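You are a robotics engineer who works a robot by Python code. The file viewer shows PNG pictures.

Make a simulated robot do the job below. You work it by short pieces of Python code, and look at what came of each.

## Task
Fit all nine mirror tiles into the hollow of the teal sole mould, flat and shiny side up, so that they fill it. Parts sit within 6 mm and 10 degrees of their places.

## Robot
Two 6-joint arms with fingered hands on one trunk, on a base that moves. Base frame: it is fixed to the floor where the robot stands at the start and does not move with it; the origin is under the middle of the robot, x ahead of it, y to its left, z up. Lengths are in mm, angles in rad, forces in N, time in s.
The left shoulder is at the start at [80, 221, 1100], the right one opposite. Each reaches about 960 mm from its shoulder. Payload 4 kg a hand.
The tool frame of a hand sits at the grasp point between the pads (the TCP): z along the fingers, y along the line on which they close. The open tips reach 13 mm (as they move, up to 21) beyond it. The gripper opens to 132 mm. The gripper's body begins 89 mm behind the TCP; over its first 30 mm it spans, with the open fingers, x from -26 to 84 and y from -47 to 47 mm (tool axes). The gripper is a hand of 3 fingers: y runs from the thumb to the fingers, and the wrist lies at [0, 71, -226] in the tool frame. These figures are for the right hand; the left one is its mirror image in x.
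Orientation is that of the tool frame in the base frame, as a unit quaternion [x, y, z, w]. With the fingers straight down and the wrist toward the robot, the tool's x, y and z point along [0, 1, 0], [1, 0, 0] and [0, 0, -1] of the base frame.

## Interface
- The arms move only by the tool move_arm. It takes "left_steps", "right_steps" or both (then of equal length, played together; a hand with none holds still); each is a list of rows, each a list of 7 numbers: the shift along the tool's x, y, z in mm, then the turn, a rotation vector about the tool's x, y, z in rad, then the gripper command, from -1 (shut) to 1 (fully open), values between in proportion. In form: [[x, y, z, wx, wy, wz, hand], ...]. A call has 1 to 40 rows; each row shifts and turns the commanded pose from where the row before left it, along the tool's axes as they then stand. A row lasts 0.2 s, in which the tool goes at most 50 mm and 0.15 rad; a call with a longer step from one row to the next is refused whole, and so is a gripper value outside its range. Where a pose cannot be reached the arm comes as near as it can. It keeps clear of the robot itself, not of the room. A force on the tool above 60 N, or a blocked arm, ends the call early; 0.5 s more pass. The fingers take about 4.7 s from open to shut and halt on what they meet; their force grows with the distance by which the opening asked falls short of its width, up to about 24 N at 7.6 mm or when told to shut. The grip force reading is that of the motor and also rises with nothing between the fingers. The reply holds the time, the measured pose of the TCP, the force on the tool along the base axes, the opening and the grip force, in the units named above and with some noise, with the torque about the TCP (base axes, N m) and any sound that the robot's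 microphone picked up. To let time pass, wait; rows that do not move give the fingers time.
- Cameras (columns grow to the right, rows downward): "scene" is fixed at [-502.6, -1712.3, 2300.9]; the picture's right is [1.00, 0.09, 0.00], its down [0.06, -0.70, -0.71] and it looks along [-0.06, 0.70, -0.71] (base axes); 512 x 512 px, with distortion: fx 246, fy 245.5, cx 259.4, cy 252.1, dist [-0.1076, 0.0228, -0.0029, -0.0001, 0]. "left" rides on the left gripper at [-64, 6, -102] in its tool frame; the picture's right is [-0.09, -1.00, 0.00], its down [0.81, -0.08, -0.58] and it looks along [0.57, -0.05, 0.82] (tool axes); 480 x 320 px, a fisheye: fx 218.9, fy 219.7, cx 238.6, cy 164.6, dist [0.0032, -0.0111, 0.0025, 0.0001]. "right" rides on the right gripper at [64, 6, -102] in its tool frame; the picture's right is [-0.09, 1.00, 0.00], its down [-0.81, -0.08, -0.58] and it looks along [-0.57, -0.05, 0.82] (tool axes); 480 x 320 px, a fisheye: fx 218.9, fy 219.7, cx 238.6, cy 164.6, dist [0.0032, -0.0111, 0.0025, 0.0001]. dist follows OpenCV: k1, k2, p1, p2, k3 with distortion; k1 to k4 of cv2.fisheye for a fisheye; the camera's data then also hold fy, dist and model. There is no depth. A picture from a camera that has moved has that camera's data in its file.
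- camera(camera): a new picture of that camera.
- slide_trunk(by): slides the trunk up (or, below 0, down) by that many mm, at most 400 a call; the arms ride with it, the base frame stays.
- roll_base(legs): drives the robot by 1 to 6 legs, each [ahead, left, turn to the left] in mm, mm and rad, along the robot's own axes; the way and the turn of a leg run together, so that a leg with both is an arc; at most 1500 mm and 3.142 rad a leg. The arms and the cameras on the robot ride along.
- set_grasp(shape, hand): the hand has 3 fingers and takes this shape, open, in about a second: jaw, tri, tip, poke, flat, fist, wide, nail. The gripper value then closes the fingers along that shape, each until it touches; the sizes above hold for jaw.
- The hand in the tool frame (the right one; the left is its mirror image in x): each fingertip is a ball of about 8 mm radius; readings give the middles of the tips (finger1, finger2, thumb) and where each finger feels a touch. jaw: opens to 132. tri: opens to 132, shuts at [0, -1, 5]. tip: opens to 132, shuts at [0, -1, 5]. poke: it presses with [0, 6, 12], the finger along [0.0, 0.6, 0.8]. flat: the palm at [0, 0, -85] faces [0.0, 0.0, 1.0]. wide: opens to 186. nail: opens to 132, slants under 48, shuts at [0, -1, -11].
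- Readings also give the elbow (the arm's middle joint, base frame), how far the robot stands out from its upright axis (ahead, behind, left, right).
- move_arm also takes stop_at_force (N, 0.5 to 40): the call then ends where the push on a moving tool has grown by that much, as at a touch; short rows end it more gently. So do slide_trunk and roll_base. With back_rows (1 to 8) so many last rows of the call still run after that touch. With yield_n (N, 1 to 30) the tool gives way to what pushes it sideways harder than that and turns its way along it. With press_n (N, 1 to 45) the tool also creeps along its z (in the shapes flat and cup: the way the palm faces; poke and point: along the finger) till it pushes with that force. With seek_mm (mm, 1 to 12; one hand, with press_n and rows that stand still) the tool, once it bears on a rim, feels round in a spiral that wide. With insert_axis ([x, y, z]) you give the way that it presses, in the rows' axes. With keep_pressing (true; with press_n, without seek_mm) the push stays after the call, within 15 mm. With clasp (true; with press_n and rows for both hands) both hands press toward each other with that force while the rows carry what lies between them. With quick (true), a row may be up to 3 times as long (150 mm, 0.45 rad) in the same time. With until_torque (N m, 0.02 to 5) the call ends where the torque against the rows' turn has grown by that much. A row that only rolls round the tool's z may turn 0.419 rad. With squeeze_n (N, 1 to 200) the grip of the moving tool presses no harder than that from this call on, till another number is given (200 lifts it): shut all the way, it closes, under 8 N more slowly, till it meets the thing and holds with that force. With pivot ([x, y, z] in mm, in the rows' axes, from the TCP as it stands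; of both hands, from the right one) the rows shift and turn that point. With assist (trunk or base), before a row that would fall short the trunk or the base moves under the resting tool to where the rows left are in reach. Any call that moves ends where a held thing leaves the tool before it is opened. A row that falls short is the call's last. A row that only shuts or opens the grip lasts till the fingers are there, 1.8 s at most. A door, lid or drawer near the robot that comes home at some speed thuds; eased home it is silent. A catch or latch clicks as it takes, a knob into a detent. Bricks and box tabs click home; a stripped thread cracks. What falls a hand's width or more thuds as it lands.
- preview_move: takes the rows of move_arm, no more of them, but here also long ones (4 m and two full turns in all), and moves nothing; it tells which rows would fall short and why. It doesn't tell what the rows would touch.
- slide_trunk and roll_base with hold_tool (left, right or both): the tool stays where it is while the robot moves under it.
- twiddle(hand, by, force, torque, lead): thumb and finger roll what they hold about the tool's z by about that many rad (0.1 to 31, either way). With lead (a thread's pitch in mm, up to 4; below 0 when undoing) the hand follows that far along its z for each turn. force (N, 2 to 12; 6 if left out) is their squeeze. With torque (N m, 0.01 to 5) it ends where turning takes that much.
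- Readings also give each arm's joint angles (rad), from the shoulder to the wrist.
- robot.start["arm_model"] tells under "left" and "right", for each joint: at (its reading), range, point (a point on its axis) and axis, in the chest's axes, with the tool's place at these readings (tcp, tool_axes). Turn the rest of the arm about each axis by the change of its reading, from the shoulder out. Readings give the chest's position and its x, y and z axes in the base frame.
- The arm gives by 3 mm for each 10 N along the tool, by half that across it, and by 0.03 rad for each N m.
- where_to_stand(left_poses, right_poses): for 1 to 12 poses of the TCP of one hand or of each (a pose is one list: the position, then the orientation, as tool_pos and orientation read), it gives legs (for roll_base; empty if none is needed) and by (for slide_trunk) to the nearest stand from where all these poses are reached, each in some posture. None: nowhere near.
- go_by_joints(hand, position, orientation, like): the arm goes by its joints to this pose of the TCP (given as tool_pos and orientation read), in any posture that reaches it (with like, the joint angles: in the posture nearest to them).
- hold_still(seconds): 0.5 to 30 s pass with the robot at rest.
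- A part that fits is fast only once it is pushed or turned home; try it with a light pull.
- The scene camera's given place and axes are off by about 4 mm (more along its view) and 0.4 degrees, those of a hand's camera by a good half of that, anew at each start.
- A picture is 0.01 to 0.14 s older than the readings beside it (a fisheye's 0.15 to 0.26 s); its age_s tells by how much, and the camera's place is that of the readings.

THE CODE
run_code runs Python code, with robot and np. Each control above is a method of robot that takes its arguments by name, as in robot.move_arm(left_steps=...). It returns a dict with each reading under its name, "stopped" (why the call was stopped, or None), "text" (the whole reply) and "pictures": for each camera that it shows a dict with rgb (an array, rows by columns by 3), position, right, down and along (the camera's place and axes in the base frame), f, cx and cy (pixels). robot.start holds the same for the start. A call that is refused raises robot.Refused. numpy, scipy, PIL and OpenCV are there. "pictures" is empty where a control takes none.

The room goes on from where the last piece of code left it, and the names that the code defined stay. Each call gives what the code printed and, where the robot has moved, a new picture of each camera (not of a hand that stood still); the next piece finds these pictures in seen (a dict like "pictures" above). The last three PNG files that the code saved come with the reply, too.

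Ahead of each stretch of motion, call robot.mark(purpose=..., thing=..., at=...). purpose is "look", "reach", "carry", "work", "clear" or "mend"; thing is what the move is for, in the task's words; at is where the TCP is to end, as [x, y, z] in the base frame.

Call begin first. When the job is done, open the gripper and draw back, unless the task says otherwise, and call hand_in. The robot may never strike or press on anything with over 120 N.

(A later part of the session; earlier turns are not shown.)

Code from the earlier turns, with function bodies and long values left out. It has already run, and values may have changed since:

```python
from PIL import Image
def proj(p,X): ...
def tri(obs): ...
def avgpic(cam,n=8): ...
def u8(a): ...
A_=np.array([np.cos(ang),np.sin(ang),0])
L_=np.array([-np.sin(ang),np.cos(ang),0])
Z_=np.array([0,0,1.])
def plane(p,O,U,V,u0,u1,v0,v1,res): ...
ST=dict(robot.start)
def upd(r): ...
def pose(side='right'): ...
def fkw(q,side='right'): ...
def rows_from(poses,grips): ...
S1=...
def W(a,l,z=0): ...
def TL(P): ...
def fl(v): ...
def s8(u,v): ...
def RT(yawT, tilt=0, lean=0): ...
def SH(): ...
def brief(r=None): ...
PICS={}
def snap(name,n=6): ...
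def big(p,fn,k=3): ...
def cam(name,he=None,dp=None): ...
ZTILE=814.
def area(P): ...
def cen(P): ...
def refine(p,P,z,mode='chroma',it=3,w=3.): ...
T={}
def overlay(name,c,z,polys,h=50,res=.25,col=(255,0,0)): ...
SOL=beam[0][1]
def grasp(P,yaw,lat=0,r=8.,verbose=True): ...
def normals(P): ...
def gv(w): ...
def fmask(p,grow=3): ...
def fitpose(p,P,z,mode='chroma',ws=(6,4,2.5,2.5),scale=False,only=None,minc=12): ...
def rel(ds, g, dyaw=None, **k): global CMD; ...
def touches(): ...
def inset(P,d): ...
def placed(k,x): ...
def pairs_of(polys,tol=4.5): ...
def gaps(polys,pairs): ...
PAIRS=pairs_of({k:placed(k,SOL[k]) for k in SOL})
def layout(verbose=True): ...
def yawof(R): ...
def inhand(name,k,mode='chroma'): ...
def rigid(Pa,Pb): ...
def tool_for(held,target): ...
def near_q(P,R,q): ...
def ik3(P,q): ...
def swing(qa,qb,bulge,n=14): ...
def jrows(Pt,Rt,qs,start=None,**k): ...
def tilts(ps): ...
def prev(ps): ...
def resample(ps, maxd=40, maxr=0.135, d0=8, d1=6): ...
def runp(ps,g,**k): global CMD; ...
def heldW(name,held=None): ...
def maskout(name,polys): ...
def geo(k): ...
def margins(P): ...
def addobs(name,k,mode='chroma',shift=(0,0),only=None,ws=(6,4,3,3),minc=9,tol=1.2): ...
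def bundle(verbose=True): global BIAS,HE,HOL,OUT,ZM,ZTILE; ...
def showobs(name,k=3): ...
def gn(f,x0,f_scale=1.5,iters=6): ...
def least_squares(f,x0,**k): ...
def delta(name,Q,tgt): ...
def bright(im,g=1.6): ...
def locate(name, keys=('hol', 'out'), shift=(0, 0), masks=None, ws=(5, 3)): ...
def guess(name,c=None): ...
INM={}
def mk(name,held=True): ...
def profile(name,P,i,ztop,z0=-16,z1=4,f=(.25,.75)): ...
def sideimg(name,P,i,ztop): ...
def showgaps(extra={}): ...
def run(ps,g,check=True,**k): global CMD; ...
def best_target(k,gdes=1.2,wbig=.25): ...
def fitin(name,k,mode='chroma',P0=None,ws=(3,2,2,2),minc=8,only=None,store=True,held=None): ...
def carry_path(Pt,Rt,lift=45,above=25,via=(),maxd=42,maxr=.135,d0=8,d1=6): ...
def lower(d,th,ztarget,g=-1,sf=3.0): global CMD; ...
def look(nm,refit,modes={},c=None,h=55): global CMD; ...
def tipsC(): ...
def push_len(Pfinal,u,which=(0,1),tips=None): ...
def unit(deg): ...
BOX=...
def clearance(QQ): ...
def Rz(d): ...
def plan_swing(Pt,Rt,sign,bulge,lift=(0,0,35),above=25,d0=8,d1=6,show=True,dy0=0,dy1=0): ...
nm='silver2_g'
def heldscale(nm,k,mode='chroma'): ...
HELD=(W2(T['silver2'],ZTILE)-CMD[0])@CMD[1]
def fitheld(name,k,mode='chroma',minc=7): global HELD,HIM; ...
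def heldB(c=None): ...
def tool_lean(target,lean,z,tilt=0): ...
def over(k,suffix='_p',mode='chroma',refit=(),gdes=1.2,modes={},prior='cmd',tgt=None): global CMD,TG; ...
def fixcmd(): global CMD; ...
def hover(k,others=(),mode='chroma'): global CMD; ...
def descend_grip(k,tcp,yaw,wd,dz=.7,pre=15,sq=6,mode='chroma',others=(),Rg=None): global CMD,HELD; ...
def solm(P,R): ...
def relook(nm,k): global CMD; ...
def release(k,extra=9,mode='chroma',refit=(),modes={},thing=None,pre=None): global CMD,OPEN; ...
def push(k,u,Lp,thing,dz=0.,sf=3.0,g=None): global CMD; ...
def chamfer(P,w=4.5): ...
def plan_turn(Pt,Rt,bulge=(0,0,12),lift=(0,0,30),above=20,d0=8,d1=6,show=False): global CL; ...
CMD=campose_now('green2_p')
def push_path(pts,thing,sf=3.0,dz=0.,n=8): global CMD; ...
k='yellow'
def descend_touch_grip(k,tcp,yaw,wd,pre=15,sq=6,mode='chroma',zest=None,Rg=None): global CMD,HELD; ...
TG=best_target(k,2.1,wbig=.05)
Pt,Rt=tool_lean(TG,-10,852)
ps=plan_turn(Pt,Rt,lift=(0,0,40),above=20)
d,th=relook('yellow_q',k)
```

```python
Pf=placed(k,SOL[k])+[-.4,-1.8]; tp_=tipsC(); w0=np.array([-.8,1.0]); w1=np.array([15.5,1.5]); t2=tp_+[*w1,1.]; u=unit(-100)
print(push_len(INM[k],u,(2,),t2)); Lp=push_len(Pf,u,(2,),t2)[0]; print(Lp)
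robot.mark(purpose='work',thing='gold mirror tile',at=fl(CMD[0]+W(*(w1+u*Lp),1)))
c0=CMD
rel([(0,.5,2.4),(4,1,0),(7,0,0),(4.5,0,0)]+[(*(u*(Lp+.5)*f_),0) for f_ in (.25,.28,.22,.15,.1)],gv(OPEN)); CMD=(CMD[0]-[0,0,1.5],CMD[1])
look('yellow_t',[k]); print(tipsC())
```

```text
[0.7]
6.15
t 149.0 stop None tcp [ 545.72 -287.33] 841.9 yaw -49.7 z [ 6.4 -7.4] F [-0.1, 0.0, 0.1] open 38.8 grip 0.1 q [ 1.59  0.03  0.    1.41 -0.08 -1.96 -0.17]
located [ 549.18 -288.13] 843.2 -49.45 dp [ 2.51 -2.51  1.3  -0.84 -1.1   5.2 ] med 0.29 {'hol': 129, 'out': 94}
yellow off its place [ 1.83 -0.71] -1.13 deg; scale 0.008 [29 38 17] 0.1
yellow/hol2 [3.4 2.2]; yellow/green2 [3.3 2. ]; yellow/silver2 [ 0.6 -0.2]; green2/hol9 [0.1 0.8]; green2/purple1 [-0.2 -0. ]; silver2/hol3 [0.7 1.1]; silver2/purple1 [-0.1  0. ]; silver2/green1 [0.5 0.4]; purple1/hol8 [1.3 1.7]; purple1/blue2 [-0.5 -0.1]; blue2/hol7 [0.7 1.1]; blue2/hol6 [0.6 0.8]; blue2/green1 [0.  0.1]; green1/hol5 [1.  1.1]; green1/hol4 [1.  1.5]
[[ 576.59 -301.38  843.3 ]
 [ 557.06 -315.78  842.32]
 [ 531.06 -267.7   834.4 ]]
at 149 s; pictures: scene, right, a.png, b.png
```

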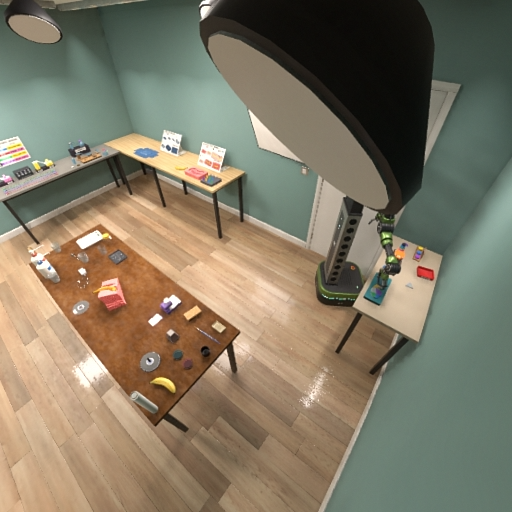

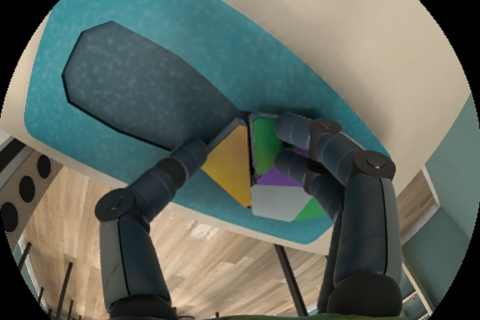

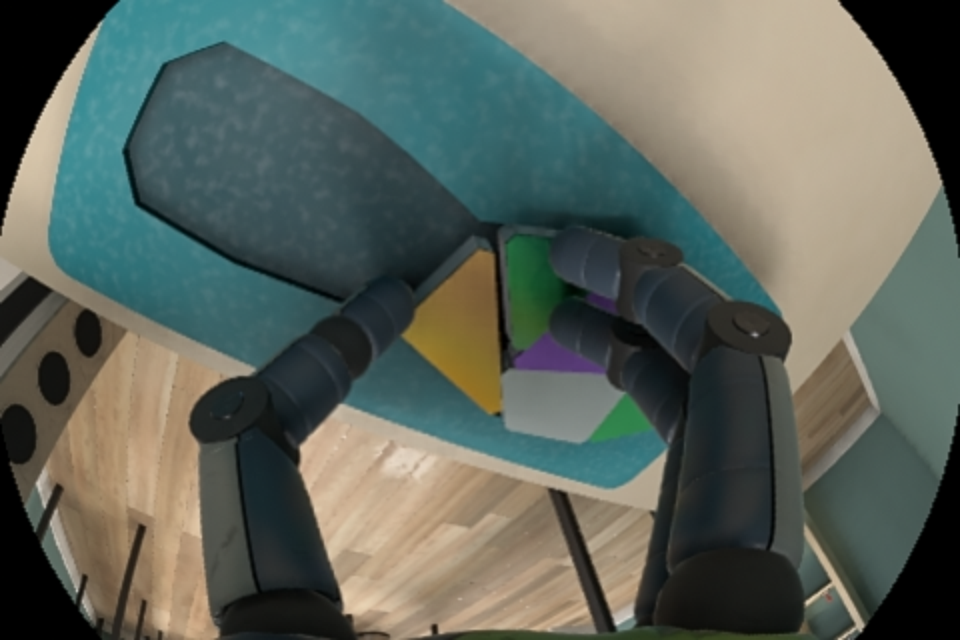

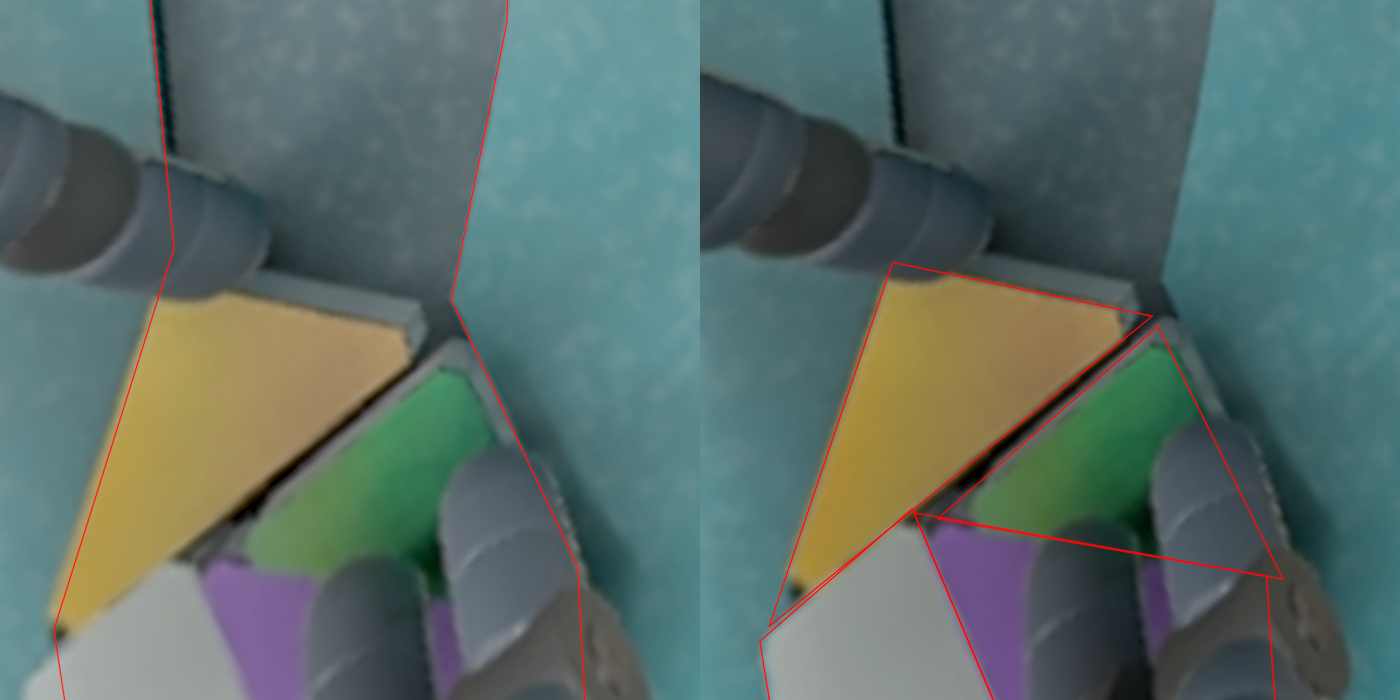

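```python
u=unit(236); rel([(*(u*3.0*f_),-.2) for f_ in (.35,.35,.2,.1)],gv(OPEN))
look('yellow_u',[k,'green2']); print(tipsC())
k='purple2'; print(normals(T[k]),np.linalg.norm(np.roll(T[k],-1,0)-T[k],axis=1))
PICS['far']['mask']=fmask(PICS['far'],0)
Q,x,O,e=fitpose(cam('far'),T[k],ZTILE,ws=(6,4,3,3)); print(x,np.bincount(O[:,0].astype(int)),e); T[k]=Q; layout(False)
Image.fromarray(overlay('far',cen(Q),ZTILE,[Q],h=50,res=.2)).save('c.png')
yaw=normals(T[k])[4]+360
for lat in (-8,-5,-2,0,2): tcp,wd,balls,_=grasp(T[k],yaw,lat)
```

```text
t 149.9 stop None tcp [ 545.66 -290.44] 842.1 yaw -49.7 z [ 6.4 -7.4] F [0.8, 1.3, -0.1] open 38.8 grip 0.0 q [ 1.59  0.04  0.    1.4  -0.09 -1.95 -0.18]
located [ 547.25 -290.72] 842.71 -49.49 dp [ 1.2  -1.09  0.61 -0.6  -0.66  4.44] med 0.27 {'hol': 130, 'out': 93}
yellow off its place [ 0.   -2.82] -1.51 deg; scale 0.006 [29 38 17] 0.1
green2 off its place [ 0.79 -4.26] -7.59 deg; scale 0.088 [21  8  5] 0.84
yellow/hol2 [2.4 0.9]; yellow/green2 [-0.7  3.1]; yellow/silver2 [ 0.4 -0.5]; green2/hol9 [5.3 0.3]; green2/purple1 [ 2.1 -4.7]; silver2/hol3 [0.7 1.1]; silver2/purple1 [-0.1  0. ]; silver2/green1 [0.5 0.4]; purple1/hol8 [1.3 1.7]; purple1/blue2 [-0.5 -0.1]; blue2/hol7 [0.7 1.1]; blue2/hol6 [0.6 0.8]; blue2/green1 [0.  0.1]; green1/hol5 [1.  1.1]; green1/hol4 [1.  1.5]
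[[ 574.66 -304.    842.8 ]
 [ 555.12 -318.38  841.83]
 [ 529.15 -270.28  833.93]]
[  9.64  58.46  99.4  149.48 -90.2 ] [20.38 27.79 16.21 36.88 61.82]
[-0.02  0.94  2.17] [ 7 14  1  1 23] 0.2004976703683532
gaps [1.05 0.79] rms 0.22596361421718367
tcp [584.63 373.25] yaw 272.0 width 32.0 finger diff 0.0 angles [ -0.  -0. -10.] to corner [21.8  8.4  7.5]
tcp [587.62 373.6 ] yaw 272.0 width 32.5 finger diff 0.0 angles [ -0.  -0. -10.] to corner [18.8 11.4  5.7]
tcp [590.6  373.96] yaw 272.0 width 33.0 finger diff 0.0 angles [ -0.  -0. -10.] to corner [15.8 14.4  2.6]
tcp [592.6 374.2] yaw 272.0 width 33.3 finger diff 0.0 angles [ -0.  -0. -10.] to corner [13.8 16.4  0.6]
tcp [594.59 374.37] yaw 272.0 width 33.5 finger diff 0.0 angles [-0. -0.  1.] to corner [11.8 18.4  0. ]
at 150 s; pictures: scene, a.png, b.png, c.png
```

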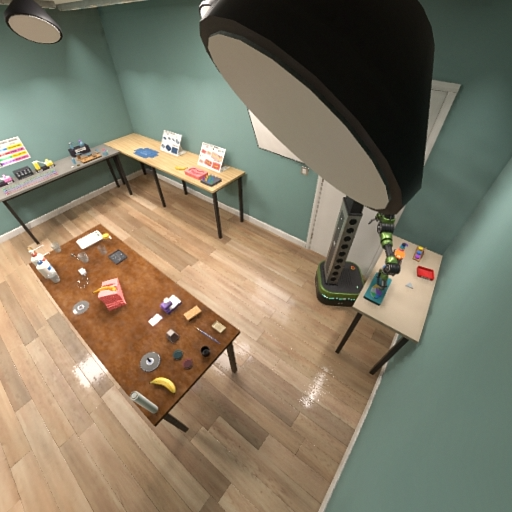

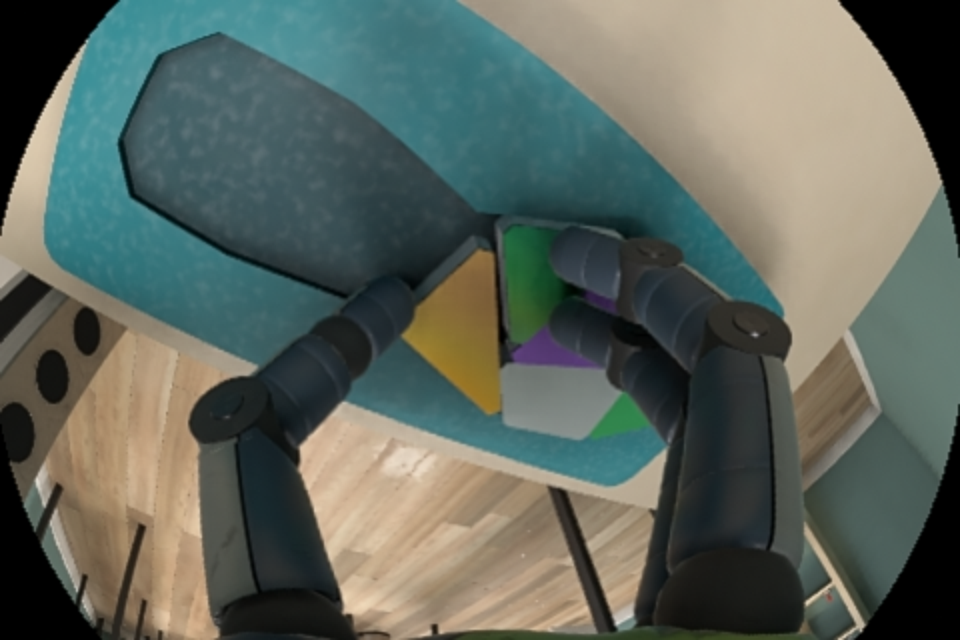

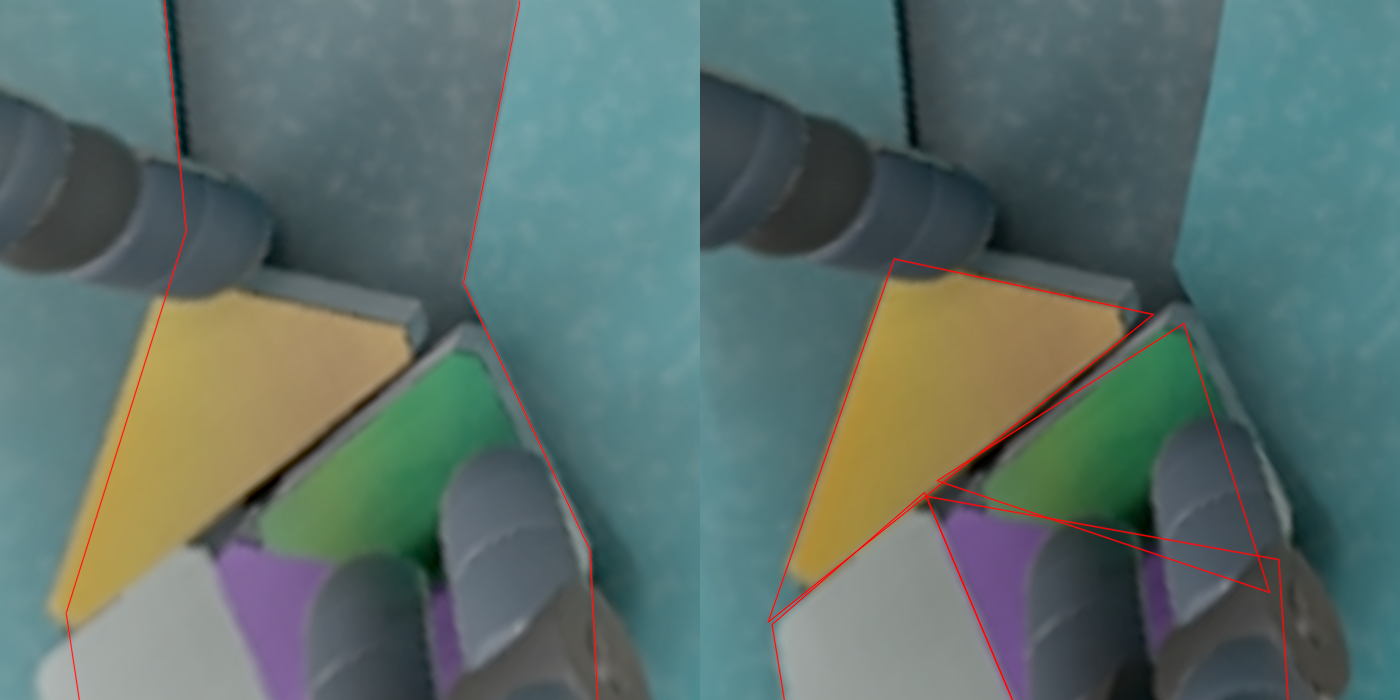

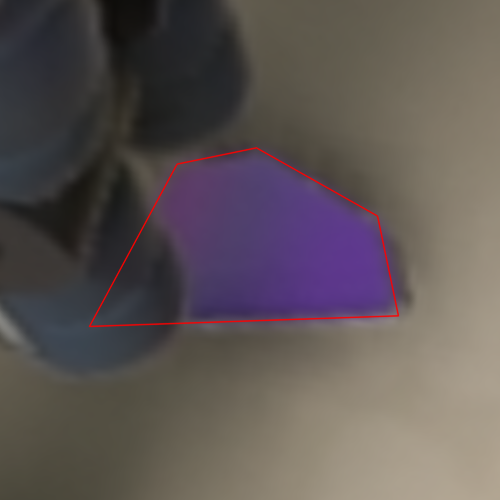

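```python
fitin('green2_u','green2',P0=placed('green2',SOL['green2'])+[1.8,-2.4])
yaw=271.; tcp,wd,balls,_=grasp(T[k],yaw,-4)
robot.mark(purpose='reach',thing='purple heel mirror tile',at=fl(W(*tcp,816)))
r=upd(robot.slide_trunk(by=45)); brief(); CMD=pose(); assert not r['stopped']
look('lift6',['yellow'],c=(548,-300),h=90)
CMD=pose()
ps=plan_turn(W(*tcp,848),RT(yaw),bulge=(165,0,85),lift=(3,3,3),above=60,d0=14,show=True)
```

```text
green2 off its place [ 2.09 -3.1 ] 1.04 deg; scale 0.007 [16 26 20] 0.1
tcp [588.65 373.76] yaw 271.0 width 32.7 finger diff -0.4 angles [  1.   1. -11.] to corner [18.2 12.   4.2]
t 151.8 stop the arm was blocked (left hand on something outside, ahead, 1.02 m up); the commanded pose is now the measured one tcp [ 544.14 -291.04] 867.2 yaw -49.7 z [ 6.4 -7.4] F [0.5, 0.3, 0.2] open 39.2 grip 0.1 q [ 1.59  0.04  0.    1.41 -0.09 -1.96 -0.18]
Traceback (most recent call last):
  File "code85", line 5, in <module>
    r=upd(robot.slide_trunk(by=45)); brief(); CMD=pose(); assert not r['stopped']
                                                                 ^^^^^^^^^^^^^^^^
AssertionError
at 152 s; hardest press of base, trunk or arm so far: 49 N; pictures: scene, right, left
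```

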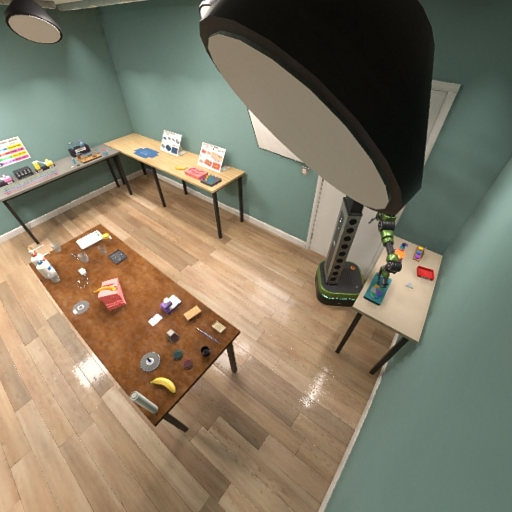

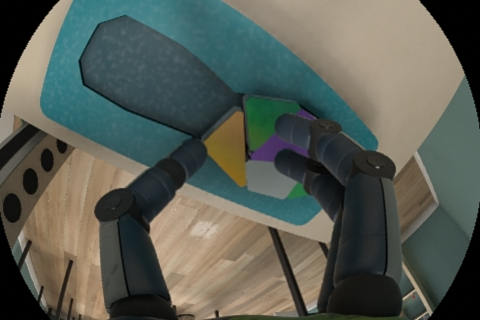

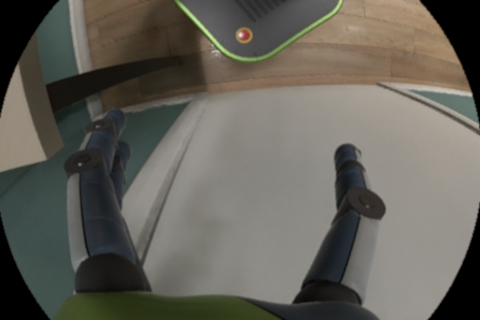

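```python
print(ST['text'])
ql=np.array(ST['left_joint angles']); p,R,pts=fkw(ql,'left')
for x in list(pts)+[p]: print(TL(x),x[2])
S2=avgpic('scene',10); Image.fromarray(u8(S2['rgb'])[185:285,320:440]).resize((1080,900),Image.LANCZOS).save('a.png')
print(proj(S2,[pts[5],W(320,520,1020),p]))
Image.fromarray(bright(seen['left']['rgb'])).resize((960,640)).save('b.png')
Image.fromarray(np.hstack([bright(u8(plane(cam(n_),575*L_,A_,Z_,0,700,700,1300,1.2))) for n_ in('far','silver2_h')])).save('c.png')
```

```text
t: 151.8
left_tool_pos: [477.8, 231.9, 814.3]
left_orientation: [0.919, 0.39, -0.048, 0.011]
left_force: [-0.3, 0.4, -0.7]
left_ft_torque: [0.01, 0.01, -0.02]
left_opening: 132.0
left_grip_force: 0.1
left_shape: jaw
left_fingertips: [[-11.6, 74.4, 4.6], [11.8, 74.4, 5.0], [-0.4, -75.3, 4.5]]
left_joint angles: [-0.274, -0.295, 0.0, 1.532, -0.265, -1.908, -0.536]
left_elbow: [245.1, 282.6, 1186.6]
right_tool_pos: [306.3, -535.7, 867.2]
right_orientation: [0.994, 0.071, 0.007, 0.085]
right_force: [0.5, 0.3, 0.2]
right_ft_torque: [0.0, 0.02, -0.03]
right_opening: 39.2
right_grip_force: 0.1
right_shape: jaw
right_fingertips: [[12.2, 27.5, 4.7], [-12.0, 25.6, 5.3], [-0.5, -28.4, 4.0]]
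right_joint angles: [1.595, 0.035, 0.0, 1.41, -0.086, -1.962, -0.178]
right_elbow: [318.8, -230.5, 1178.3]
the left wrist leant on something, up to 55 N
trunk travel left (down, up): [-808.0, 32.0]
robot x, y, heading: [237.8, 39.0, -0.001]
stands out: [374.0, 290.0, 307.0, 661.0]
chest position: [239.2, 39.1, 1555.7]
chest axes: [[1.0, 0.0039, -0.0007], [-0.0039, 1.0, 0.0012], [0.0007, -0.0012, 1.0]]
hardest press of base, trunk or arm so far: 49 N
stops so far: 1
stopped: the arm was blocked (left hand on something outside, ahead, 1.02 m up); the commanded pose is now the measured one
the left hand was carried 14.0 mm aside
[129.49 389.19] 1659.6112500000002
[129.56 389.25] 1556.010946120954
[ 98.19 379.99] 1448.3948757159008
[ 60.02 368.88] 1186.1852990485017
[147.22 394.88] 1114.5410876783496
[357.8  457.88] 1038.489687189041
[311.84 462.22] 985.8280043753363
[280.65 451.63] 815.0183808493582
[[392.39 209.58]
 [389.49 206.72]
 [376.28 225.71]]
at 152 s; hardest press of base, trunk or arm so far: 49 N; pictures: a.png, b.png, c.png
```

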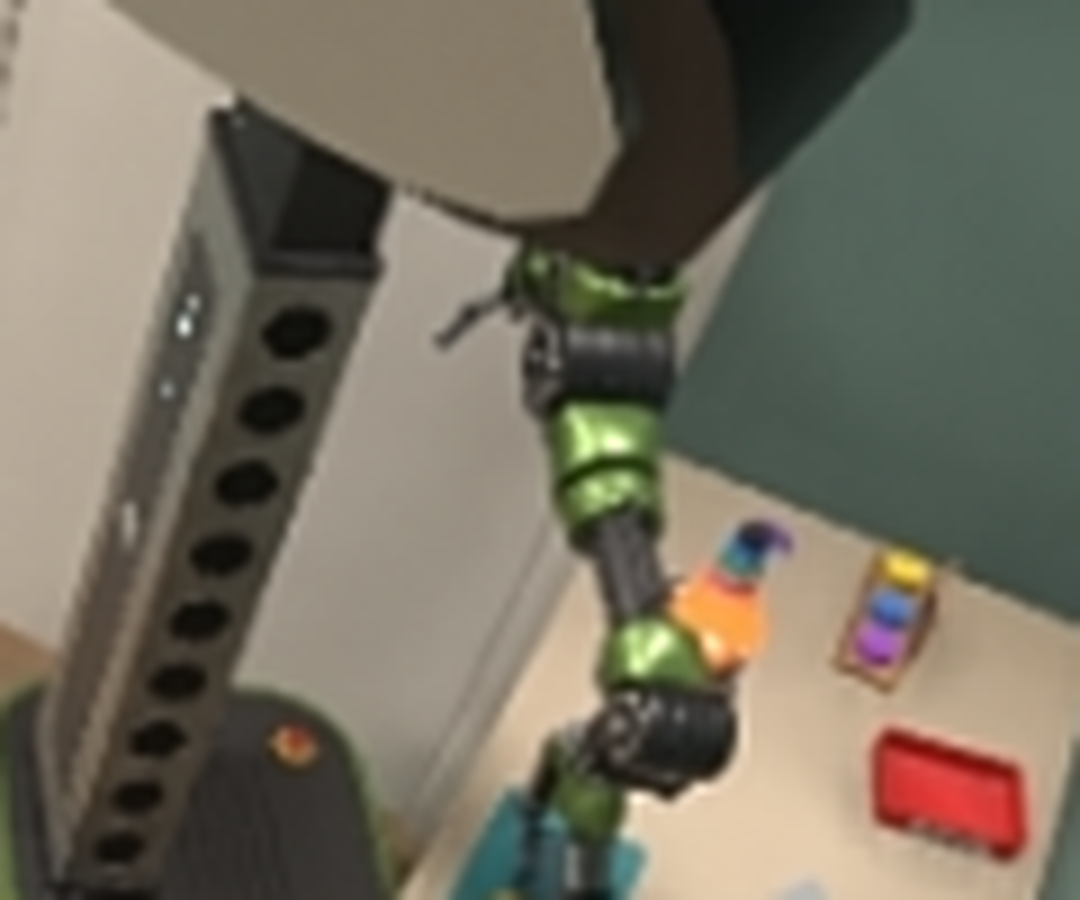

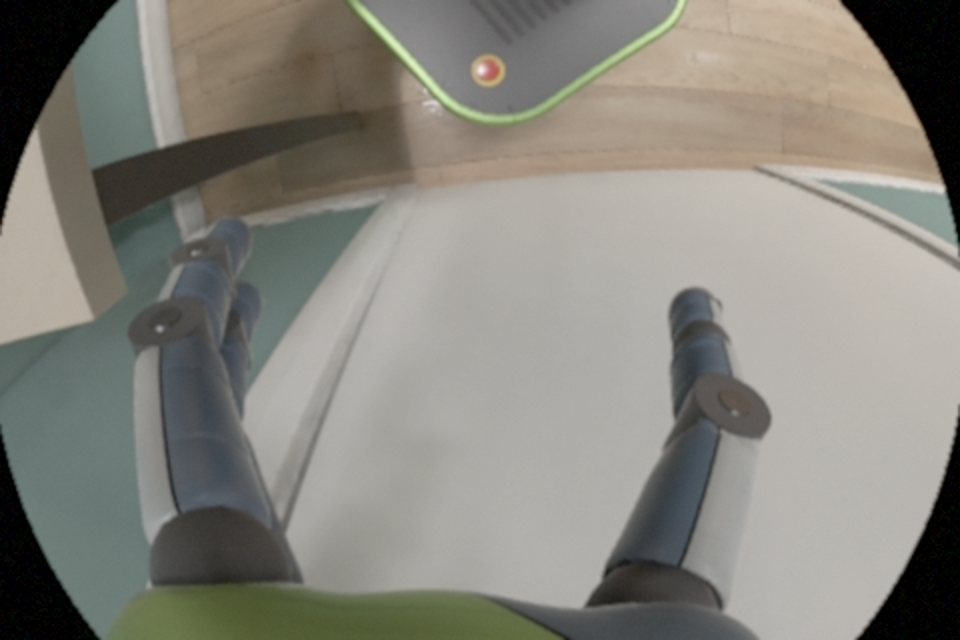

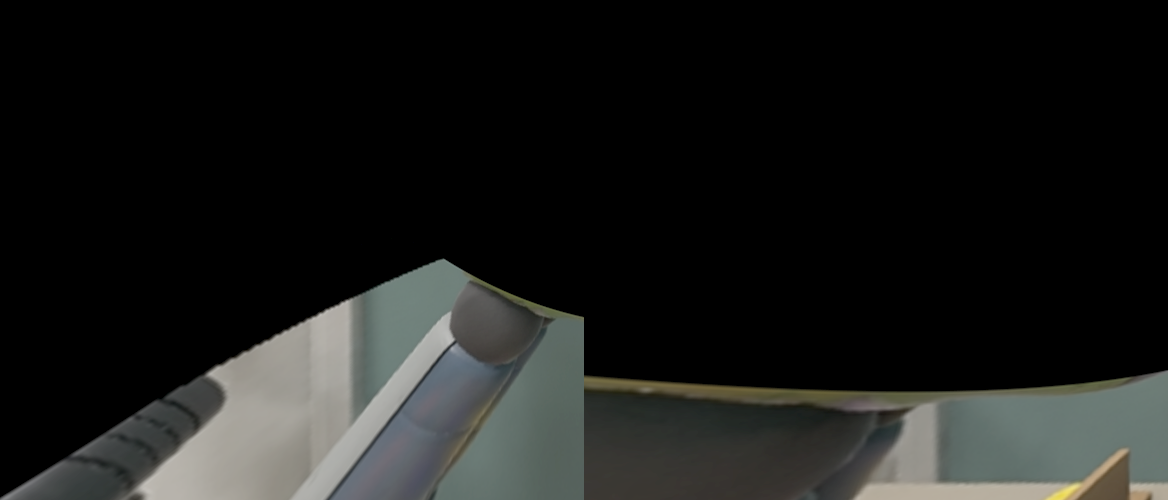

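```python
q0=ql.copy(); q1=q0.copy(); q1[0]-=.23
ss=0.5-0.5*np.cos(np.linspace(0,np.pi,7)); rowsL=rows_from([fkw(q0+(q1-q0)*t,'left')[:2] for t in ss],[1]*6)
p,R,pts=fkw(q1,'left')
for x in list(pts[3:])+[p,p+R@[20,82,13],p+R@[-20,82,13],p+R@[0,-84,13],p+R@[-84,0,-102]]: print(TL(x),round(x[2]))
t=robot.preview_move(left_steps=rowsL)['text']; print(t); assert t.startswith('every')
robot.mark(purpose='mend',thing='left wrist away from the door',at=fl(p))
r=upd(robot.move_arm(left_steps=rowsL)); print(r['text'])
```

```text
[ 57.12 385.32] 1186
[147.93 390.76] 1115
[367.31 404.1 ] 1038
[323.54 418.81] 986
[290.72 415.63] 815
[372.63 397.67] 799
[355.73 361.63] 803
[214.01 450.33] 803
[260.96 348.33] 925
every row is in reach
left fingertips at the last pose, as now bent (base frame): [[496.0, 129.0, 810.0], [517.0, 142.0, 808.0], [426.0, 261.0, 812.0]]
t: 154.1
left_tool_pos: [467.7, 198.6, 814.2]
left_orientation: [0.958, 0.282, -0.049, 0.007]
left_force: [0.1, 0.0, 0.1]
left_ft_torque: [0.0, -0.04, -0.02]
left_opening: 132.0
left_grip_force: 0.1
left_shape: jaw
left_fingertips: [[-11.6, 74.4, 4.6], [11.8, 74.4, 5.0], [-0.4, -75.3, 4.5]]
left_joint angles: [-0.501, -0.298, 0.0, 1.536, -0.267, -1.908, -0.536]
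left_elbow: [251.4, 292.8, 1188.2]
right_tool_pos: [306.1, -535.8, 867.4]
right_orientation: [0.994, 0.071, 0.007, 0.085]
right_force: [0.2, 0.1, -0.1]
right_ft_torque: [0.02, 0.0, 0.0]
right_opening: 39.2
right_grip_force: 0.1
right_shape: jaw
right_fingertips: [[12.2, 27.5, 4.7], [-12.0, 25.6, 5.3], [-0.5, -28.4, 4.0]]
right_joint angles: [1.595, 0.035, 0.0, 1.41, -0.086, -1.962, -0.178]
right_elbow: [318.8, -230.5, 1178.3]
left joints allow a turn about the tool's z of: [2.094, -3.665]
trunk travel left (down, up): [-808.0, 32.0]
robot x, y, heading: [237.9, 38.7, -0.001]
stands out: [354.0, 290.0, 328.0, 661.0]
chest position: [239.2, 39.3, 1555.7]
chest axes: [[1.0, 0.0035, -0.0005], [-0.0035, 1.0, 0.0008], [0.0006, -0.0008, 1.0]]
hardest press of base, trunk or arm so far: 49 N
stops so far: 1
at 154 s; hardest press of base, trunk or arm so far: 49 N; pictures: scene, left
```

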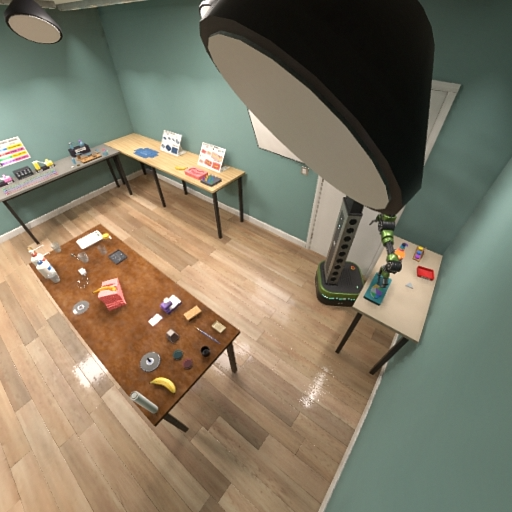

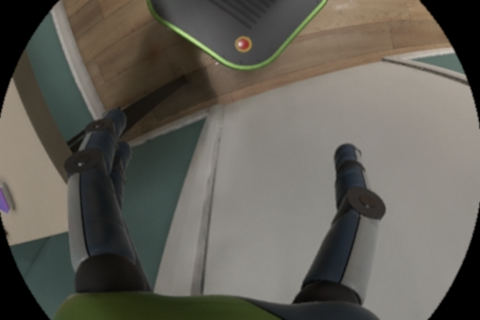

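```python
BOX['leftarm']=((0,320,780),(435,480,1250))
for n_,(xy,z,yw,ln) in {'p2 0':((539,-189),838,297,0),'p2 -3':((539,-189),839,297,-3),'p2 -5':((539,-189),840,297,-5),'p2 -5 hi':((539,-189),850,297,-5),'p2 -8 hi':((539,-189),850,297,-8),'b1':(cen(T['blue1']),815,0,0),'b1 hi':(cen(T['blue1']),840,0,0),'s1':(cen(T['silver1']),815,36,0),'s1 pl':((558,-216),840,238,3)}.items(): print(n_,solm(W(*xy,z),RT(yw,0,ln)))
CMD=pose(); look('lift6',['yellow'],c=(548,-300),h=90); CMD=pose()
ps=plan_turn(W(*tcp,848),RT(yaw),bulge=(165,0,80),lift=(0,0,14),above=60,d0=10,show=True)
```

```text
p2 0 None
p2 -3 [ 1.48 -0.1   0.    1.45  0.12 -1.99  0.2 ]
p2 -5 [ 1.47 -0.12  0.    1.48  0.12 -1.96  0.2 ]
p2 -5 hi [ 1.47 -0.13  0.    1.52  0.12 -1.99  0.21]
p2 -8 hi [ 1.46 -0.16  0.    1.56  0.11 -1.94  0.21]
b1 [ 0.85 -0.03  0.    1.29 -0.19 -1.94 -0.29]
b1 hi None
s1 [ 0.74  0.3   0.    0.88 -0.49 -1.68 -0.73]
s1 pl [ 1.68 -0.07  0.    1.4   0.63 -1.75  0.99]
located [ 546.31 -292.22] 866.24 -49.5 dp [ 1.4  -2.06 -1.16 -0.6  -0.5   4.19] med 0.27 {'hol': 138, 'out': 107}
yellow off its place [-1.38 -4.6 ] -2.65 deg; scale 0.005 [25 38 19] 0.09
yellow/hol2 [ 1.9 -0.6]; yellow/green2 [2.7 0.5]; yellow/silver2 [ 0.7 -0.7]; green2/hol9 [0.1 0.8]; green2/purple1 [-0.2 -0. ]; silver2/hol3 [0.7 1.1]; silver2/purple1 [-0.1  0. ]; silver2/green1 [0.5 0.4]; purple1/hol8 [1.3 1.7]; purple1/blue2 [-0.5 -0.1]; blue2/hol7 [0.7 1.1]; blue2/hol6 [0.6 0.8]; blue2/green1 [0.  0.1]; green1/hol5 [1.  1.1]; green1/hol4 [1.  1.5]
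tcp [ 545. -290.] 867 elb [392. -27.] 1182 wr [ 564. -314.] 1102 [ 1.59  0.04  0.    1.41 -0.09 -1.96 -0.18]
tcp [ 582. -248.] 900 elb [369.  12.] 1179 wr [ 584. -253.] 1136 [ 1.45 -0.09  0.    1.64  0.01 -1.97  0.02]
tcp [ 629. -188.] 923 elb [352.  28.] 1179 wr [ 615. -192.] 1159 [ 1.26 -0.15  0.    1.77  0.16 -1.97  0.3 ]
tcp [ 672. -125.] 945 elb [349.  26.] 1179 wr [ 650. -141.] 1180 [ 1.07 -0.15  0.    1.83  0.32 -1.97  0.58]
tcp [708. -56.] 963 elb [366.  16.] 1179 wr [693. -89.] 1196 [ 0.88 -0.1   0.    1.83  0.46 -1.97  0.89]
tcp [729.  20.] 973 elb [397.  13.] 1180 wr [738. -26.] 1205 [ 0.68 -0.02  0.    1.77  0.58 -1.97  1.23]
tcp [729.  99.] 974 elb [403.  19.] 1181 wr [745.  47.] 1204 [ 0.48 -0.    0.    1.75  0.64 -1.84  1.5 ]
tcp [708. 176.] 965 elb [390.  23.] 1180 wr [721. 118.] 1193 [ 0.29 -0.03  0.    1.75  0.65 -1.66  1.71]
tcp [674. 246.] 948 elb [379.  23.] 1179 wr [683. 183.] 1176 [ 0.08 -0.06  0.    1.73  0.63 -1.45  1.9 ]
tcp [633. 311.] 929 elb [375.  24.] 1179 wr [638. 244.] 1156 [-0.13 -0.07  0.    1.68  0.58 -1.23  2.1 ]
tcp [589. 374.] 908 elb [380.  34.] 1180 wr [590. 303.] 1133 [-0.34 -0.04  0.    1.59  0.49 -1.03  2.31]
tcp [589. 374.] 848 elb [388.  45.] 1181 wr [590. 303.] 1074 [-0.34 -0.    0.    1.37  0.56 -0.87  2.2 ]
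turn -39 tilt 18 25 every row is in reach {'shoe': 11, 'sign': 102, 'rack': 84, 'tray': 126, 'mould': 15, 'wallA': 123, 'wallL': 132, 'table': 38, 'leftarm': 75} [-0.34 -0.16  0.    1.37 -0.09 -1.97 -0.18] [ 1.6   0.04  0.    1.84  0.65 -0.87  2.31]
at 154 s; hardest press of base, trunk or arm so far: 49 N; pictures: scene, a.png, b.png
```

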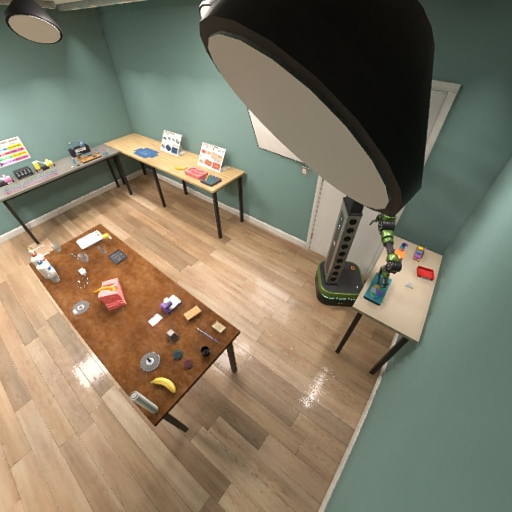

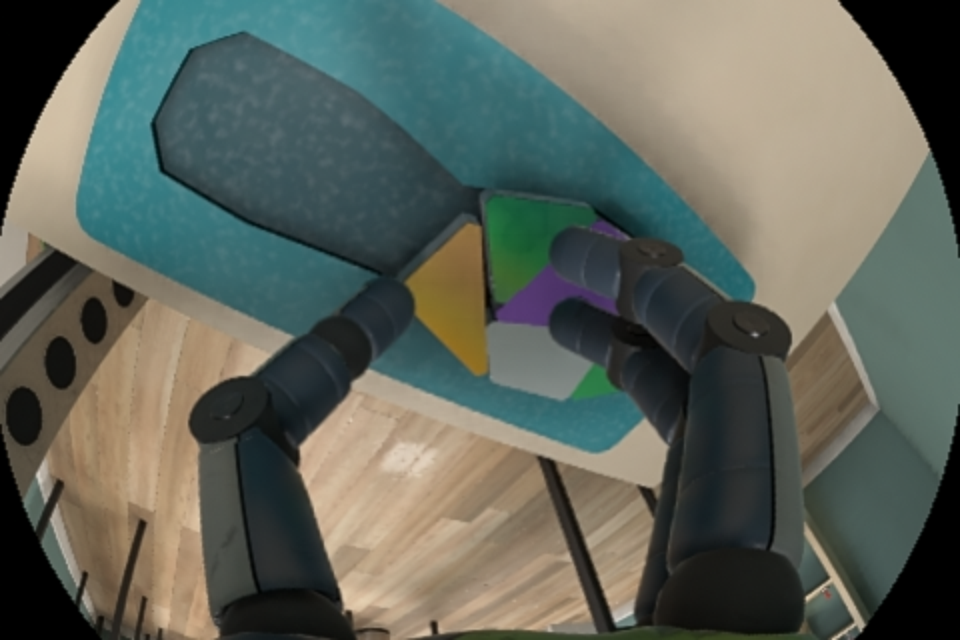

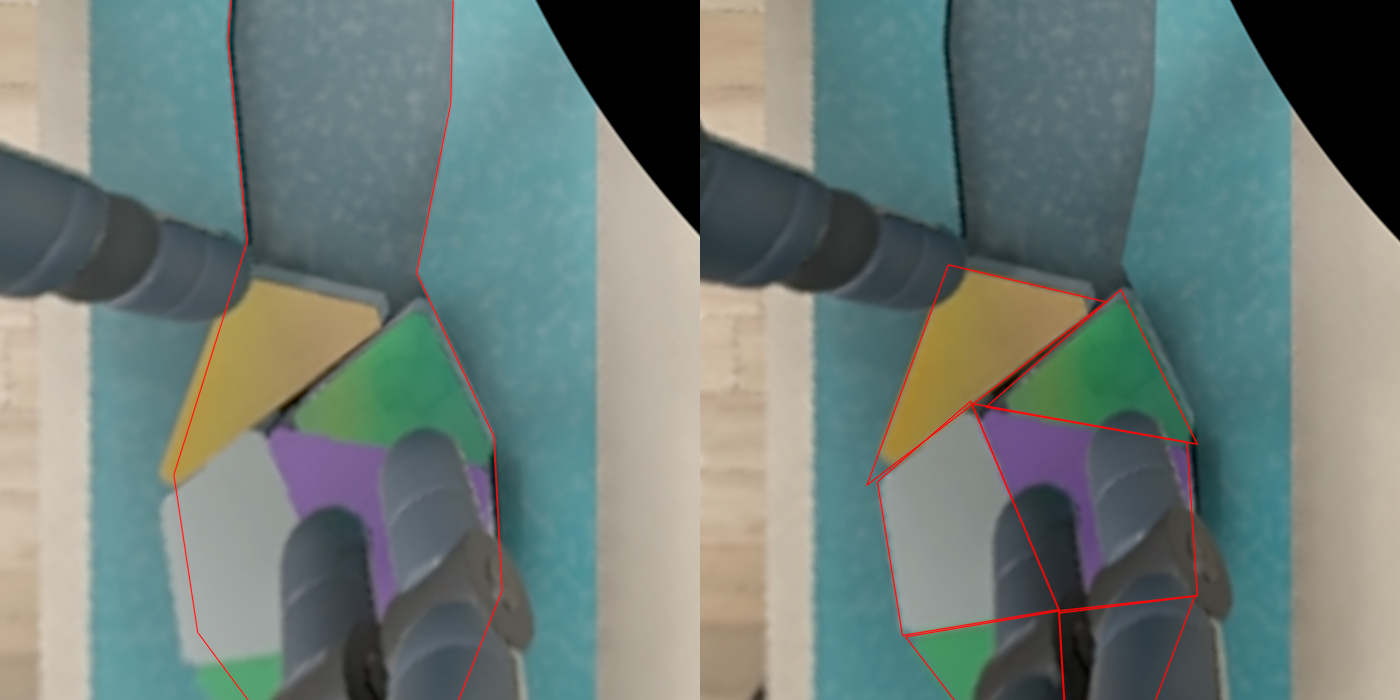

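```python
ps=plan_turn(W(*tcp,848),RT(yaw),bulge=(175,40,70),lift=(0,0,14),above=85,d0=10)
assert CL['shoe']>30 and CL['leftarm']>40
robot.mark(purpose='reach',thing='purple heel mirror tile',at=fl(W(*tcp,816)))
runp(ps,gv(wd+15))
nm='purple2_h'; p=snap(nm); big(p,'a.png',2)
Q,x,O,e=fitpose(cam(nm),T[k],ZTILE,ws=(7,5,3,3)); Q2,e=refine(cam(nm),Q,ZTILE,w=2.5,it=4); print(x,np.array(e),np.linalg.norm(np.roll(Q2,-1,0)-Q2,axis=1),normals(Q2),area(Q2),area(T[k]))
Image.fromarray(overlay(nm,cen(Q2),ZTILE,[Q2],h=50,res=.125)).save('b.png')
```

```text
turn -39 tilt 17 26 every row is in reach {'shoe': 29, 'sign': 107, 'rack': 84, 'tray': 127, 'mould': 15, 'wallA': 113, 'wallL': 132, 'table': 38, 'leftarm': 75} [-0.34 -0.16  0.    1.37 -0.09 -1.97 -0.18] [ 1.6   0.04  0.    1.83  0.64 -0.87  2.35]
Traceback (most recent call last):
  File "code89", line 3, in <module>
    assert CL['shoe']>30 and CL['leftarm']>40
           ^^^^^^^^^^^^^^^^^^^^^^^^^^^^^^^^^^
AssertionError
at 154 s; hardest press of base, trunk or arm so far: 49 N; pictures: scene
```

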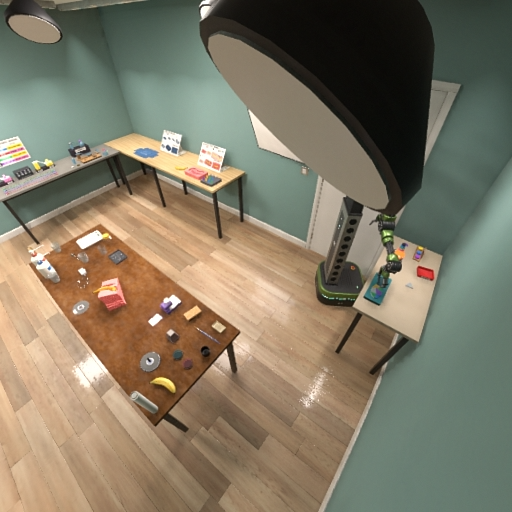

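```python
X,e=tri([(cam('silver2_h'),(930/2,520/2)),(S1,s8(514,197))]); print('heel top',TL(X),X[2],e); assert X[2]<935
ps=plan_turn(W(*tcp,848),RT(yaw),bulge=(185,70,75),lift=(0,0,14),above=85,d0=10)
assert CL['shoe']>30 and CL['leftarm']>40
robot.mark(purpose='reach',thing='purple heel mirror tile',at=fl(W(*tcp,816)))
runp(ps,gv(wd+15))
nm='purple2_h'; p=snap(nm); big(p,'a.png',2)
Q,x,O,e=fitpose(cam(nm),T[k],ZTILE,ws=(7,5,3,3)); Q2,e=refine(cam(nm),Q,ZTILE,w=2.5,it=4); print(x,np.array(e),np.linalg.norm(np.roll(Q2,-1,0)-Q2,axis=1),normals(Q2),area(Q2),area(T[k]))
Image.fromarray(overlay(nm,cen(Q2),ZTILE,[Q2],h=50,res=.125)).save('b.png')
```

```text
heel top [573.73 203.2 ] 914.5241699444178 [2.1, 2.1]
turn -39 tilt 17 26 every row is in reach {'shoe': 41, 'sign': 104, 'rack': 84, 'tray': 126, 'mould': 15, 'wallA': 103, 'wallL': 132, 'table': 38, 'leftarm': 75} [-0.34 -0.17  0.    1.37 -0.09 -1.97 -0.18] [ 1.6   0.08  0.    1.83  0.64 -0.87  2.35]
t 160.5 stop None tcp [589.34 375.71] 846.7 yaw -89.0 z [ 0.  -0.1] F [-0.1, -0.8, -0.4] open 47.6 grip 0.2 q [-0.35 -0.    0.    1.37  0.56 -0.87  2.2 ]
  dev (array([ 0.69,  1.96, -1.3 ]), array([-1.92, -0.57, -0.06]))
[ 0.74  0.89 -0.79] [0.   0.04 0.04 0.06 0.08] [18.26 28.03 16.8  36.73 62.58] [ 13.13  56.77 100.11 149.89 -88.55] 1470.9414829855523 1509.9030888072448
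at 161 s; hardest press of base, trunk or arm so far: 49 N; pictures: scene, right, a.png, b.png
```

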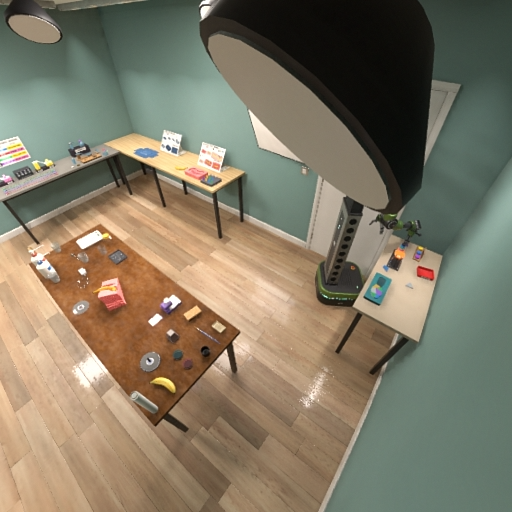

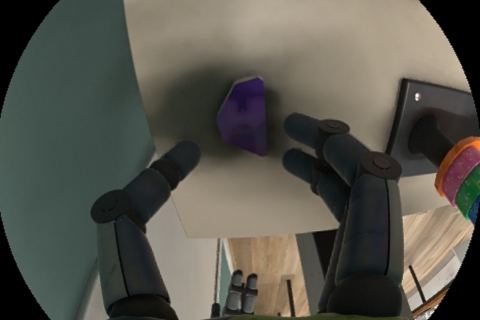

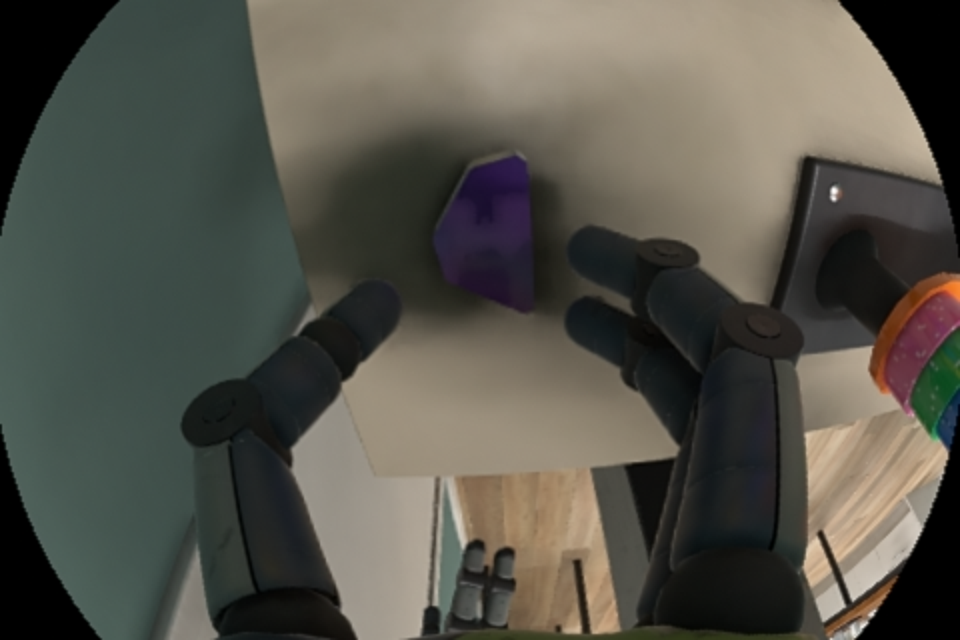

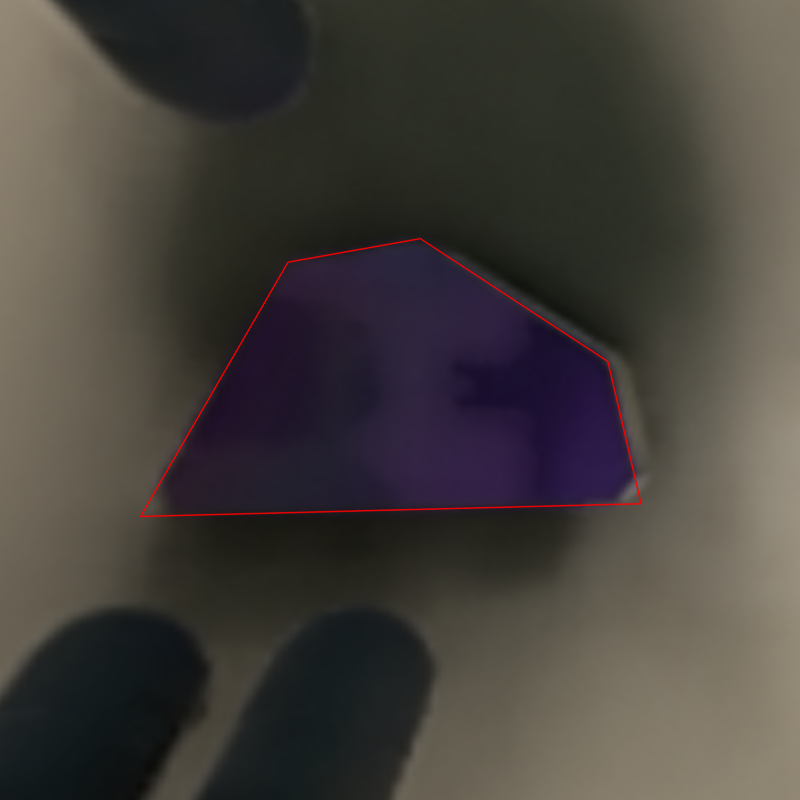

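```python
T[k]=Q2; layout(False); print(gaps({m:placed(m,SOL[m]) for m in SOL},PAIRS[:8]))
yaw=normals(T[k])[4]+360; tcp,wd,balls,_=grasp(T[k],yaw,-4)
CMD=pose()
descend_touch_grip(k,tcp,yaw,wd,pre=15,sq=6)
```

```text
gaps [1.04 0.9 ] rms 0.17831069714983316
[[0.97 1.16]
 [1.62 1.08]
 [0.73 0.74]
 [1.11 1.65]
 [0.96 0.87]
 [1.61 0.7 ]
 [0.98 1.07]
 [0.92 0.91]]
tcp [589.15 374.44] yaw 271.5 width 31.8 finger diff 0.0 angles [-0. -0. -9.] to corner [18.4 12.4  5.9]
t 162.1 stop None tcp [588.37 371.8 ] 817.1 yaw -88.5 z [ 0.1 -0.1] F [0.8, -0.5, -0.1] open 47.6 grip 0.1 q [-0.34  0.02  0.    1.25  0.61 -0.8   2.12]
t 163.7 stop stopped in row 6 (right hand): the force on the tool changed by as much as was asked; the commanded pose now lies on the row's line, as far along as the tool got tcp [588.14 373.31] 814.9 yaw -88.5 z [ 0.  -0.1] F [-0.7, -0.8, -0.3] open 48.0 grip 0.0 q [-0.34  0.03  0.    1.23  0.61 -0.79  2.12]
seen [0.54 1.13 0.1  1.03] 0.009247802891389156
last shift [0.54 1.13 0.6 ]
t 165.6 stop None tcp [589.28 373.55] 814.9 yaw -88.5 z [ 0.  -0.1] F [-1.3, -0.1, 0.0] open 30.1 grip 6.0 q [-0.34  0.03  0.    1.23  0.61 -0.79  2.12]
{'right_touch': [[11.9, 16.3, 5.1], [-11.4, 15.8, 4.5], [1.5, -16.4, 4.2]]} [[12.5, 22.6, 5.6], [-11.5, 22.5, 4.6], [0.0, -23.2, 3.4]] [0.0, -0.02, -0.02]
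held shift [ 0.5   0.44 -0.65] [ 7 14  4 17 20] 0.19 scale 0.009
at 166 s; hardest press of base, trunk or arm so far: 49 N; pictures: scene, right, a.png, b.png
```

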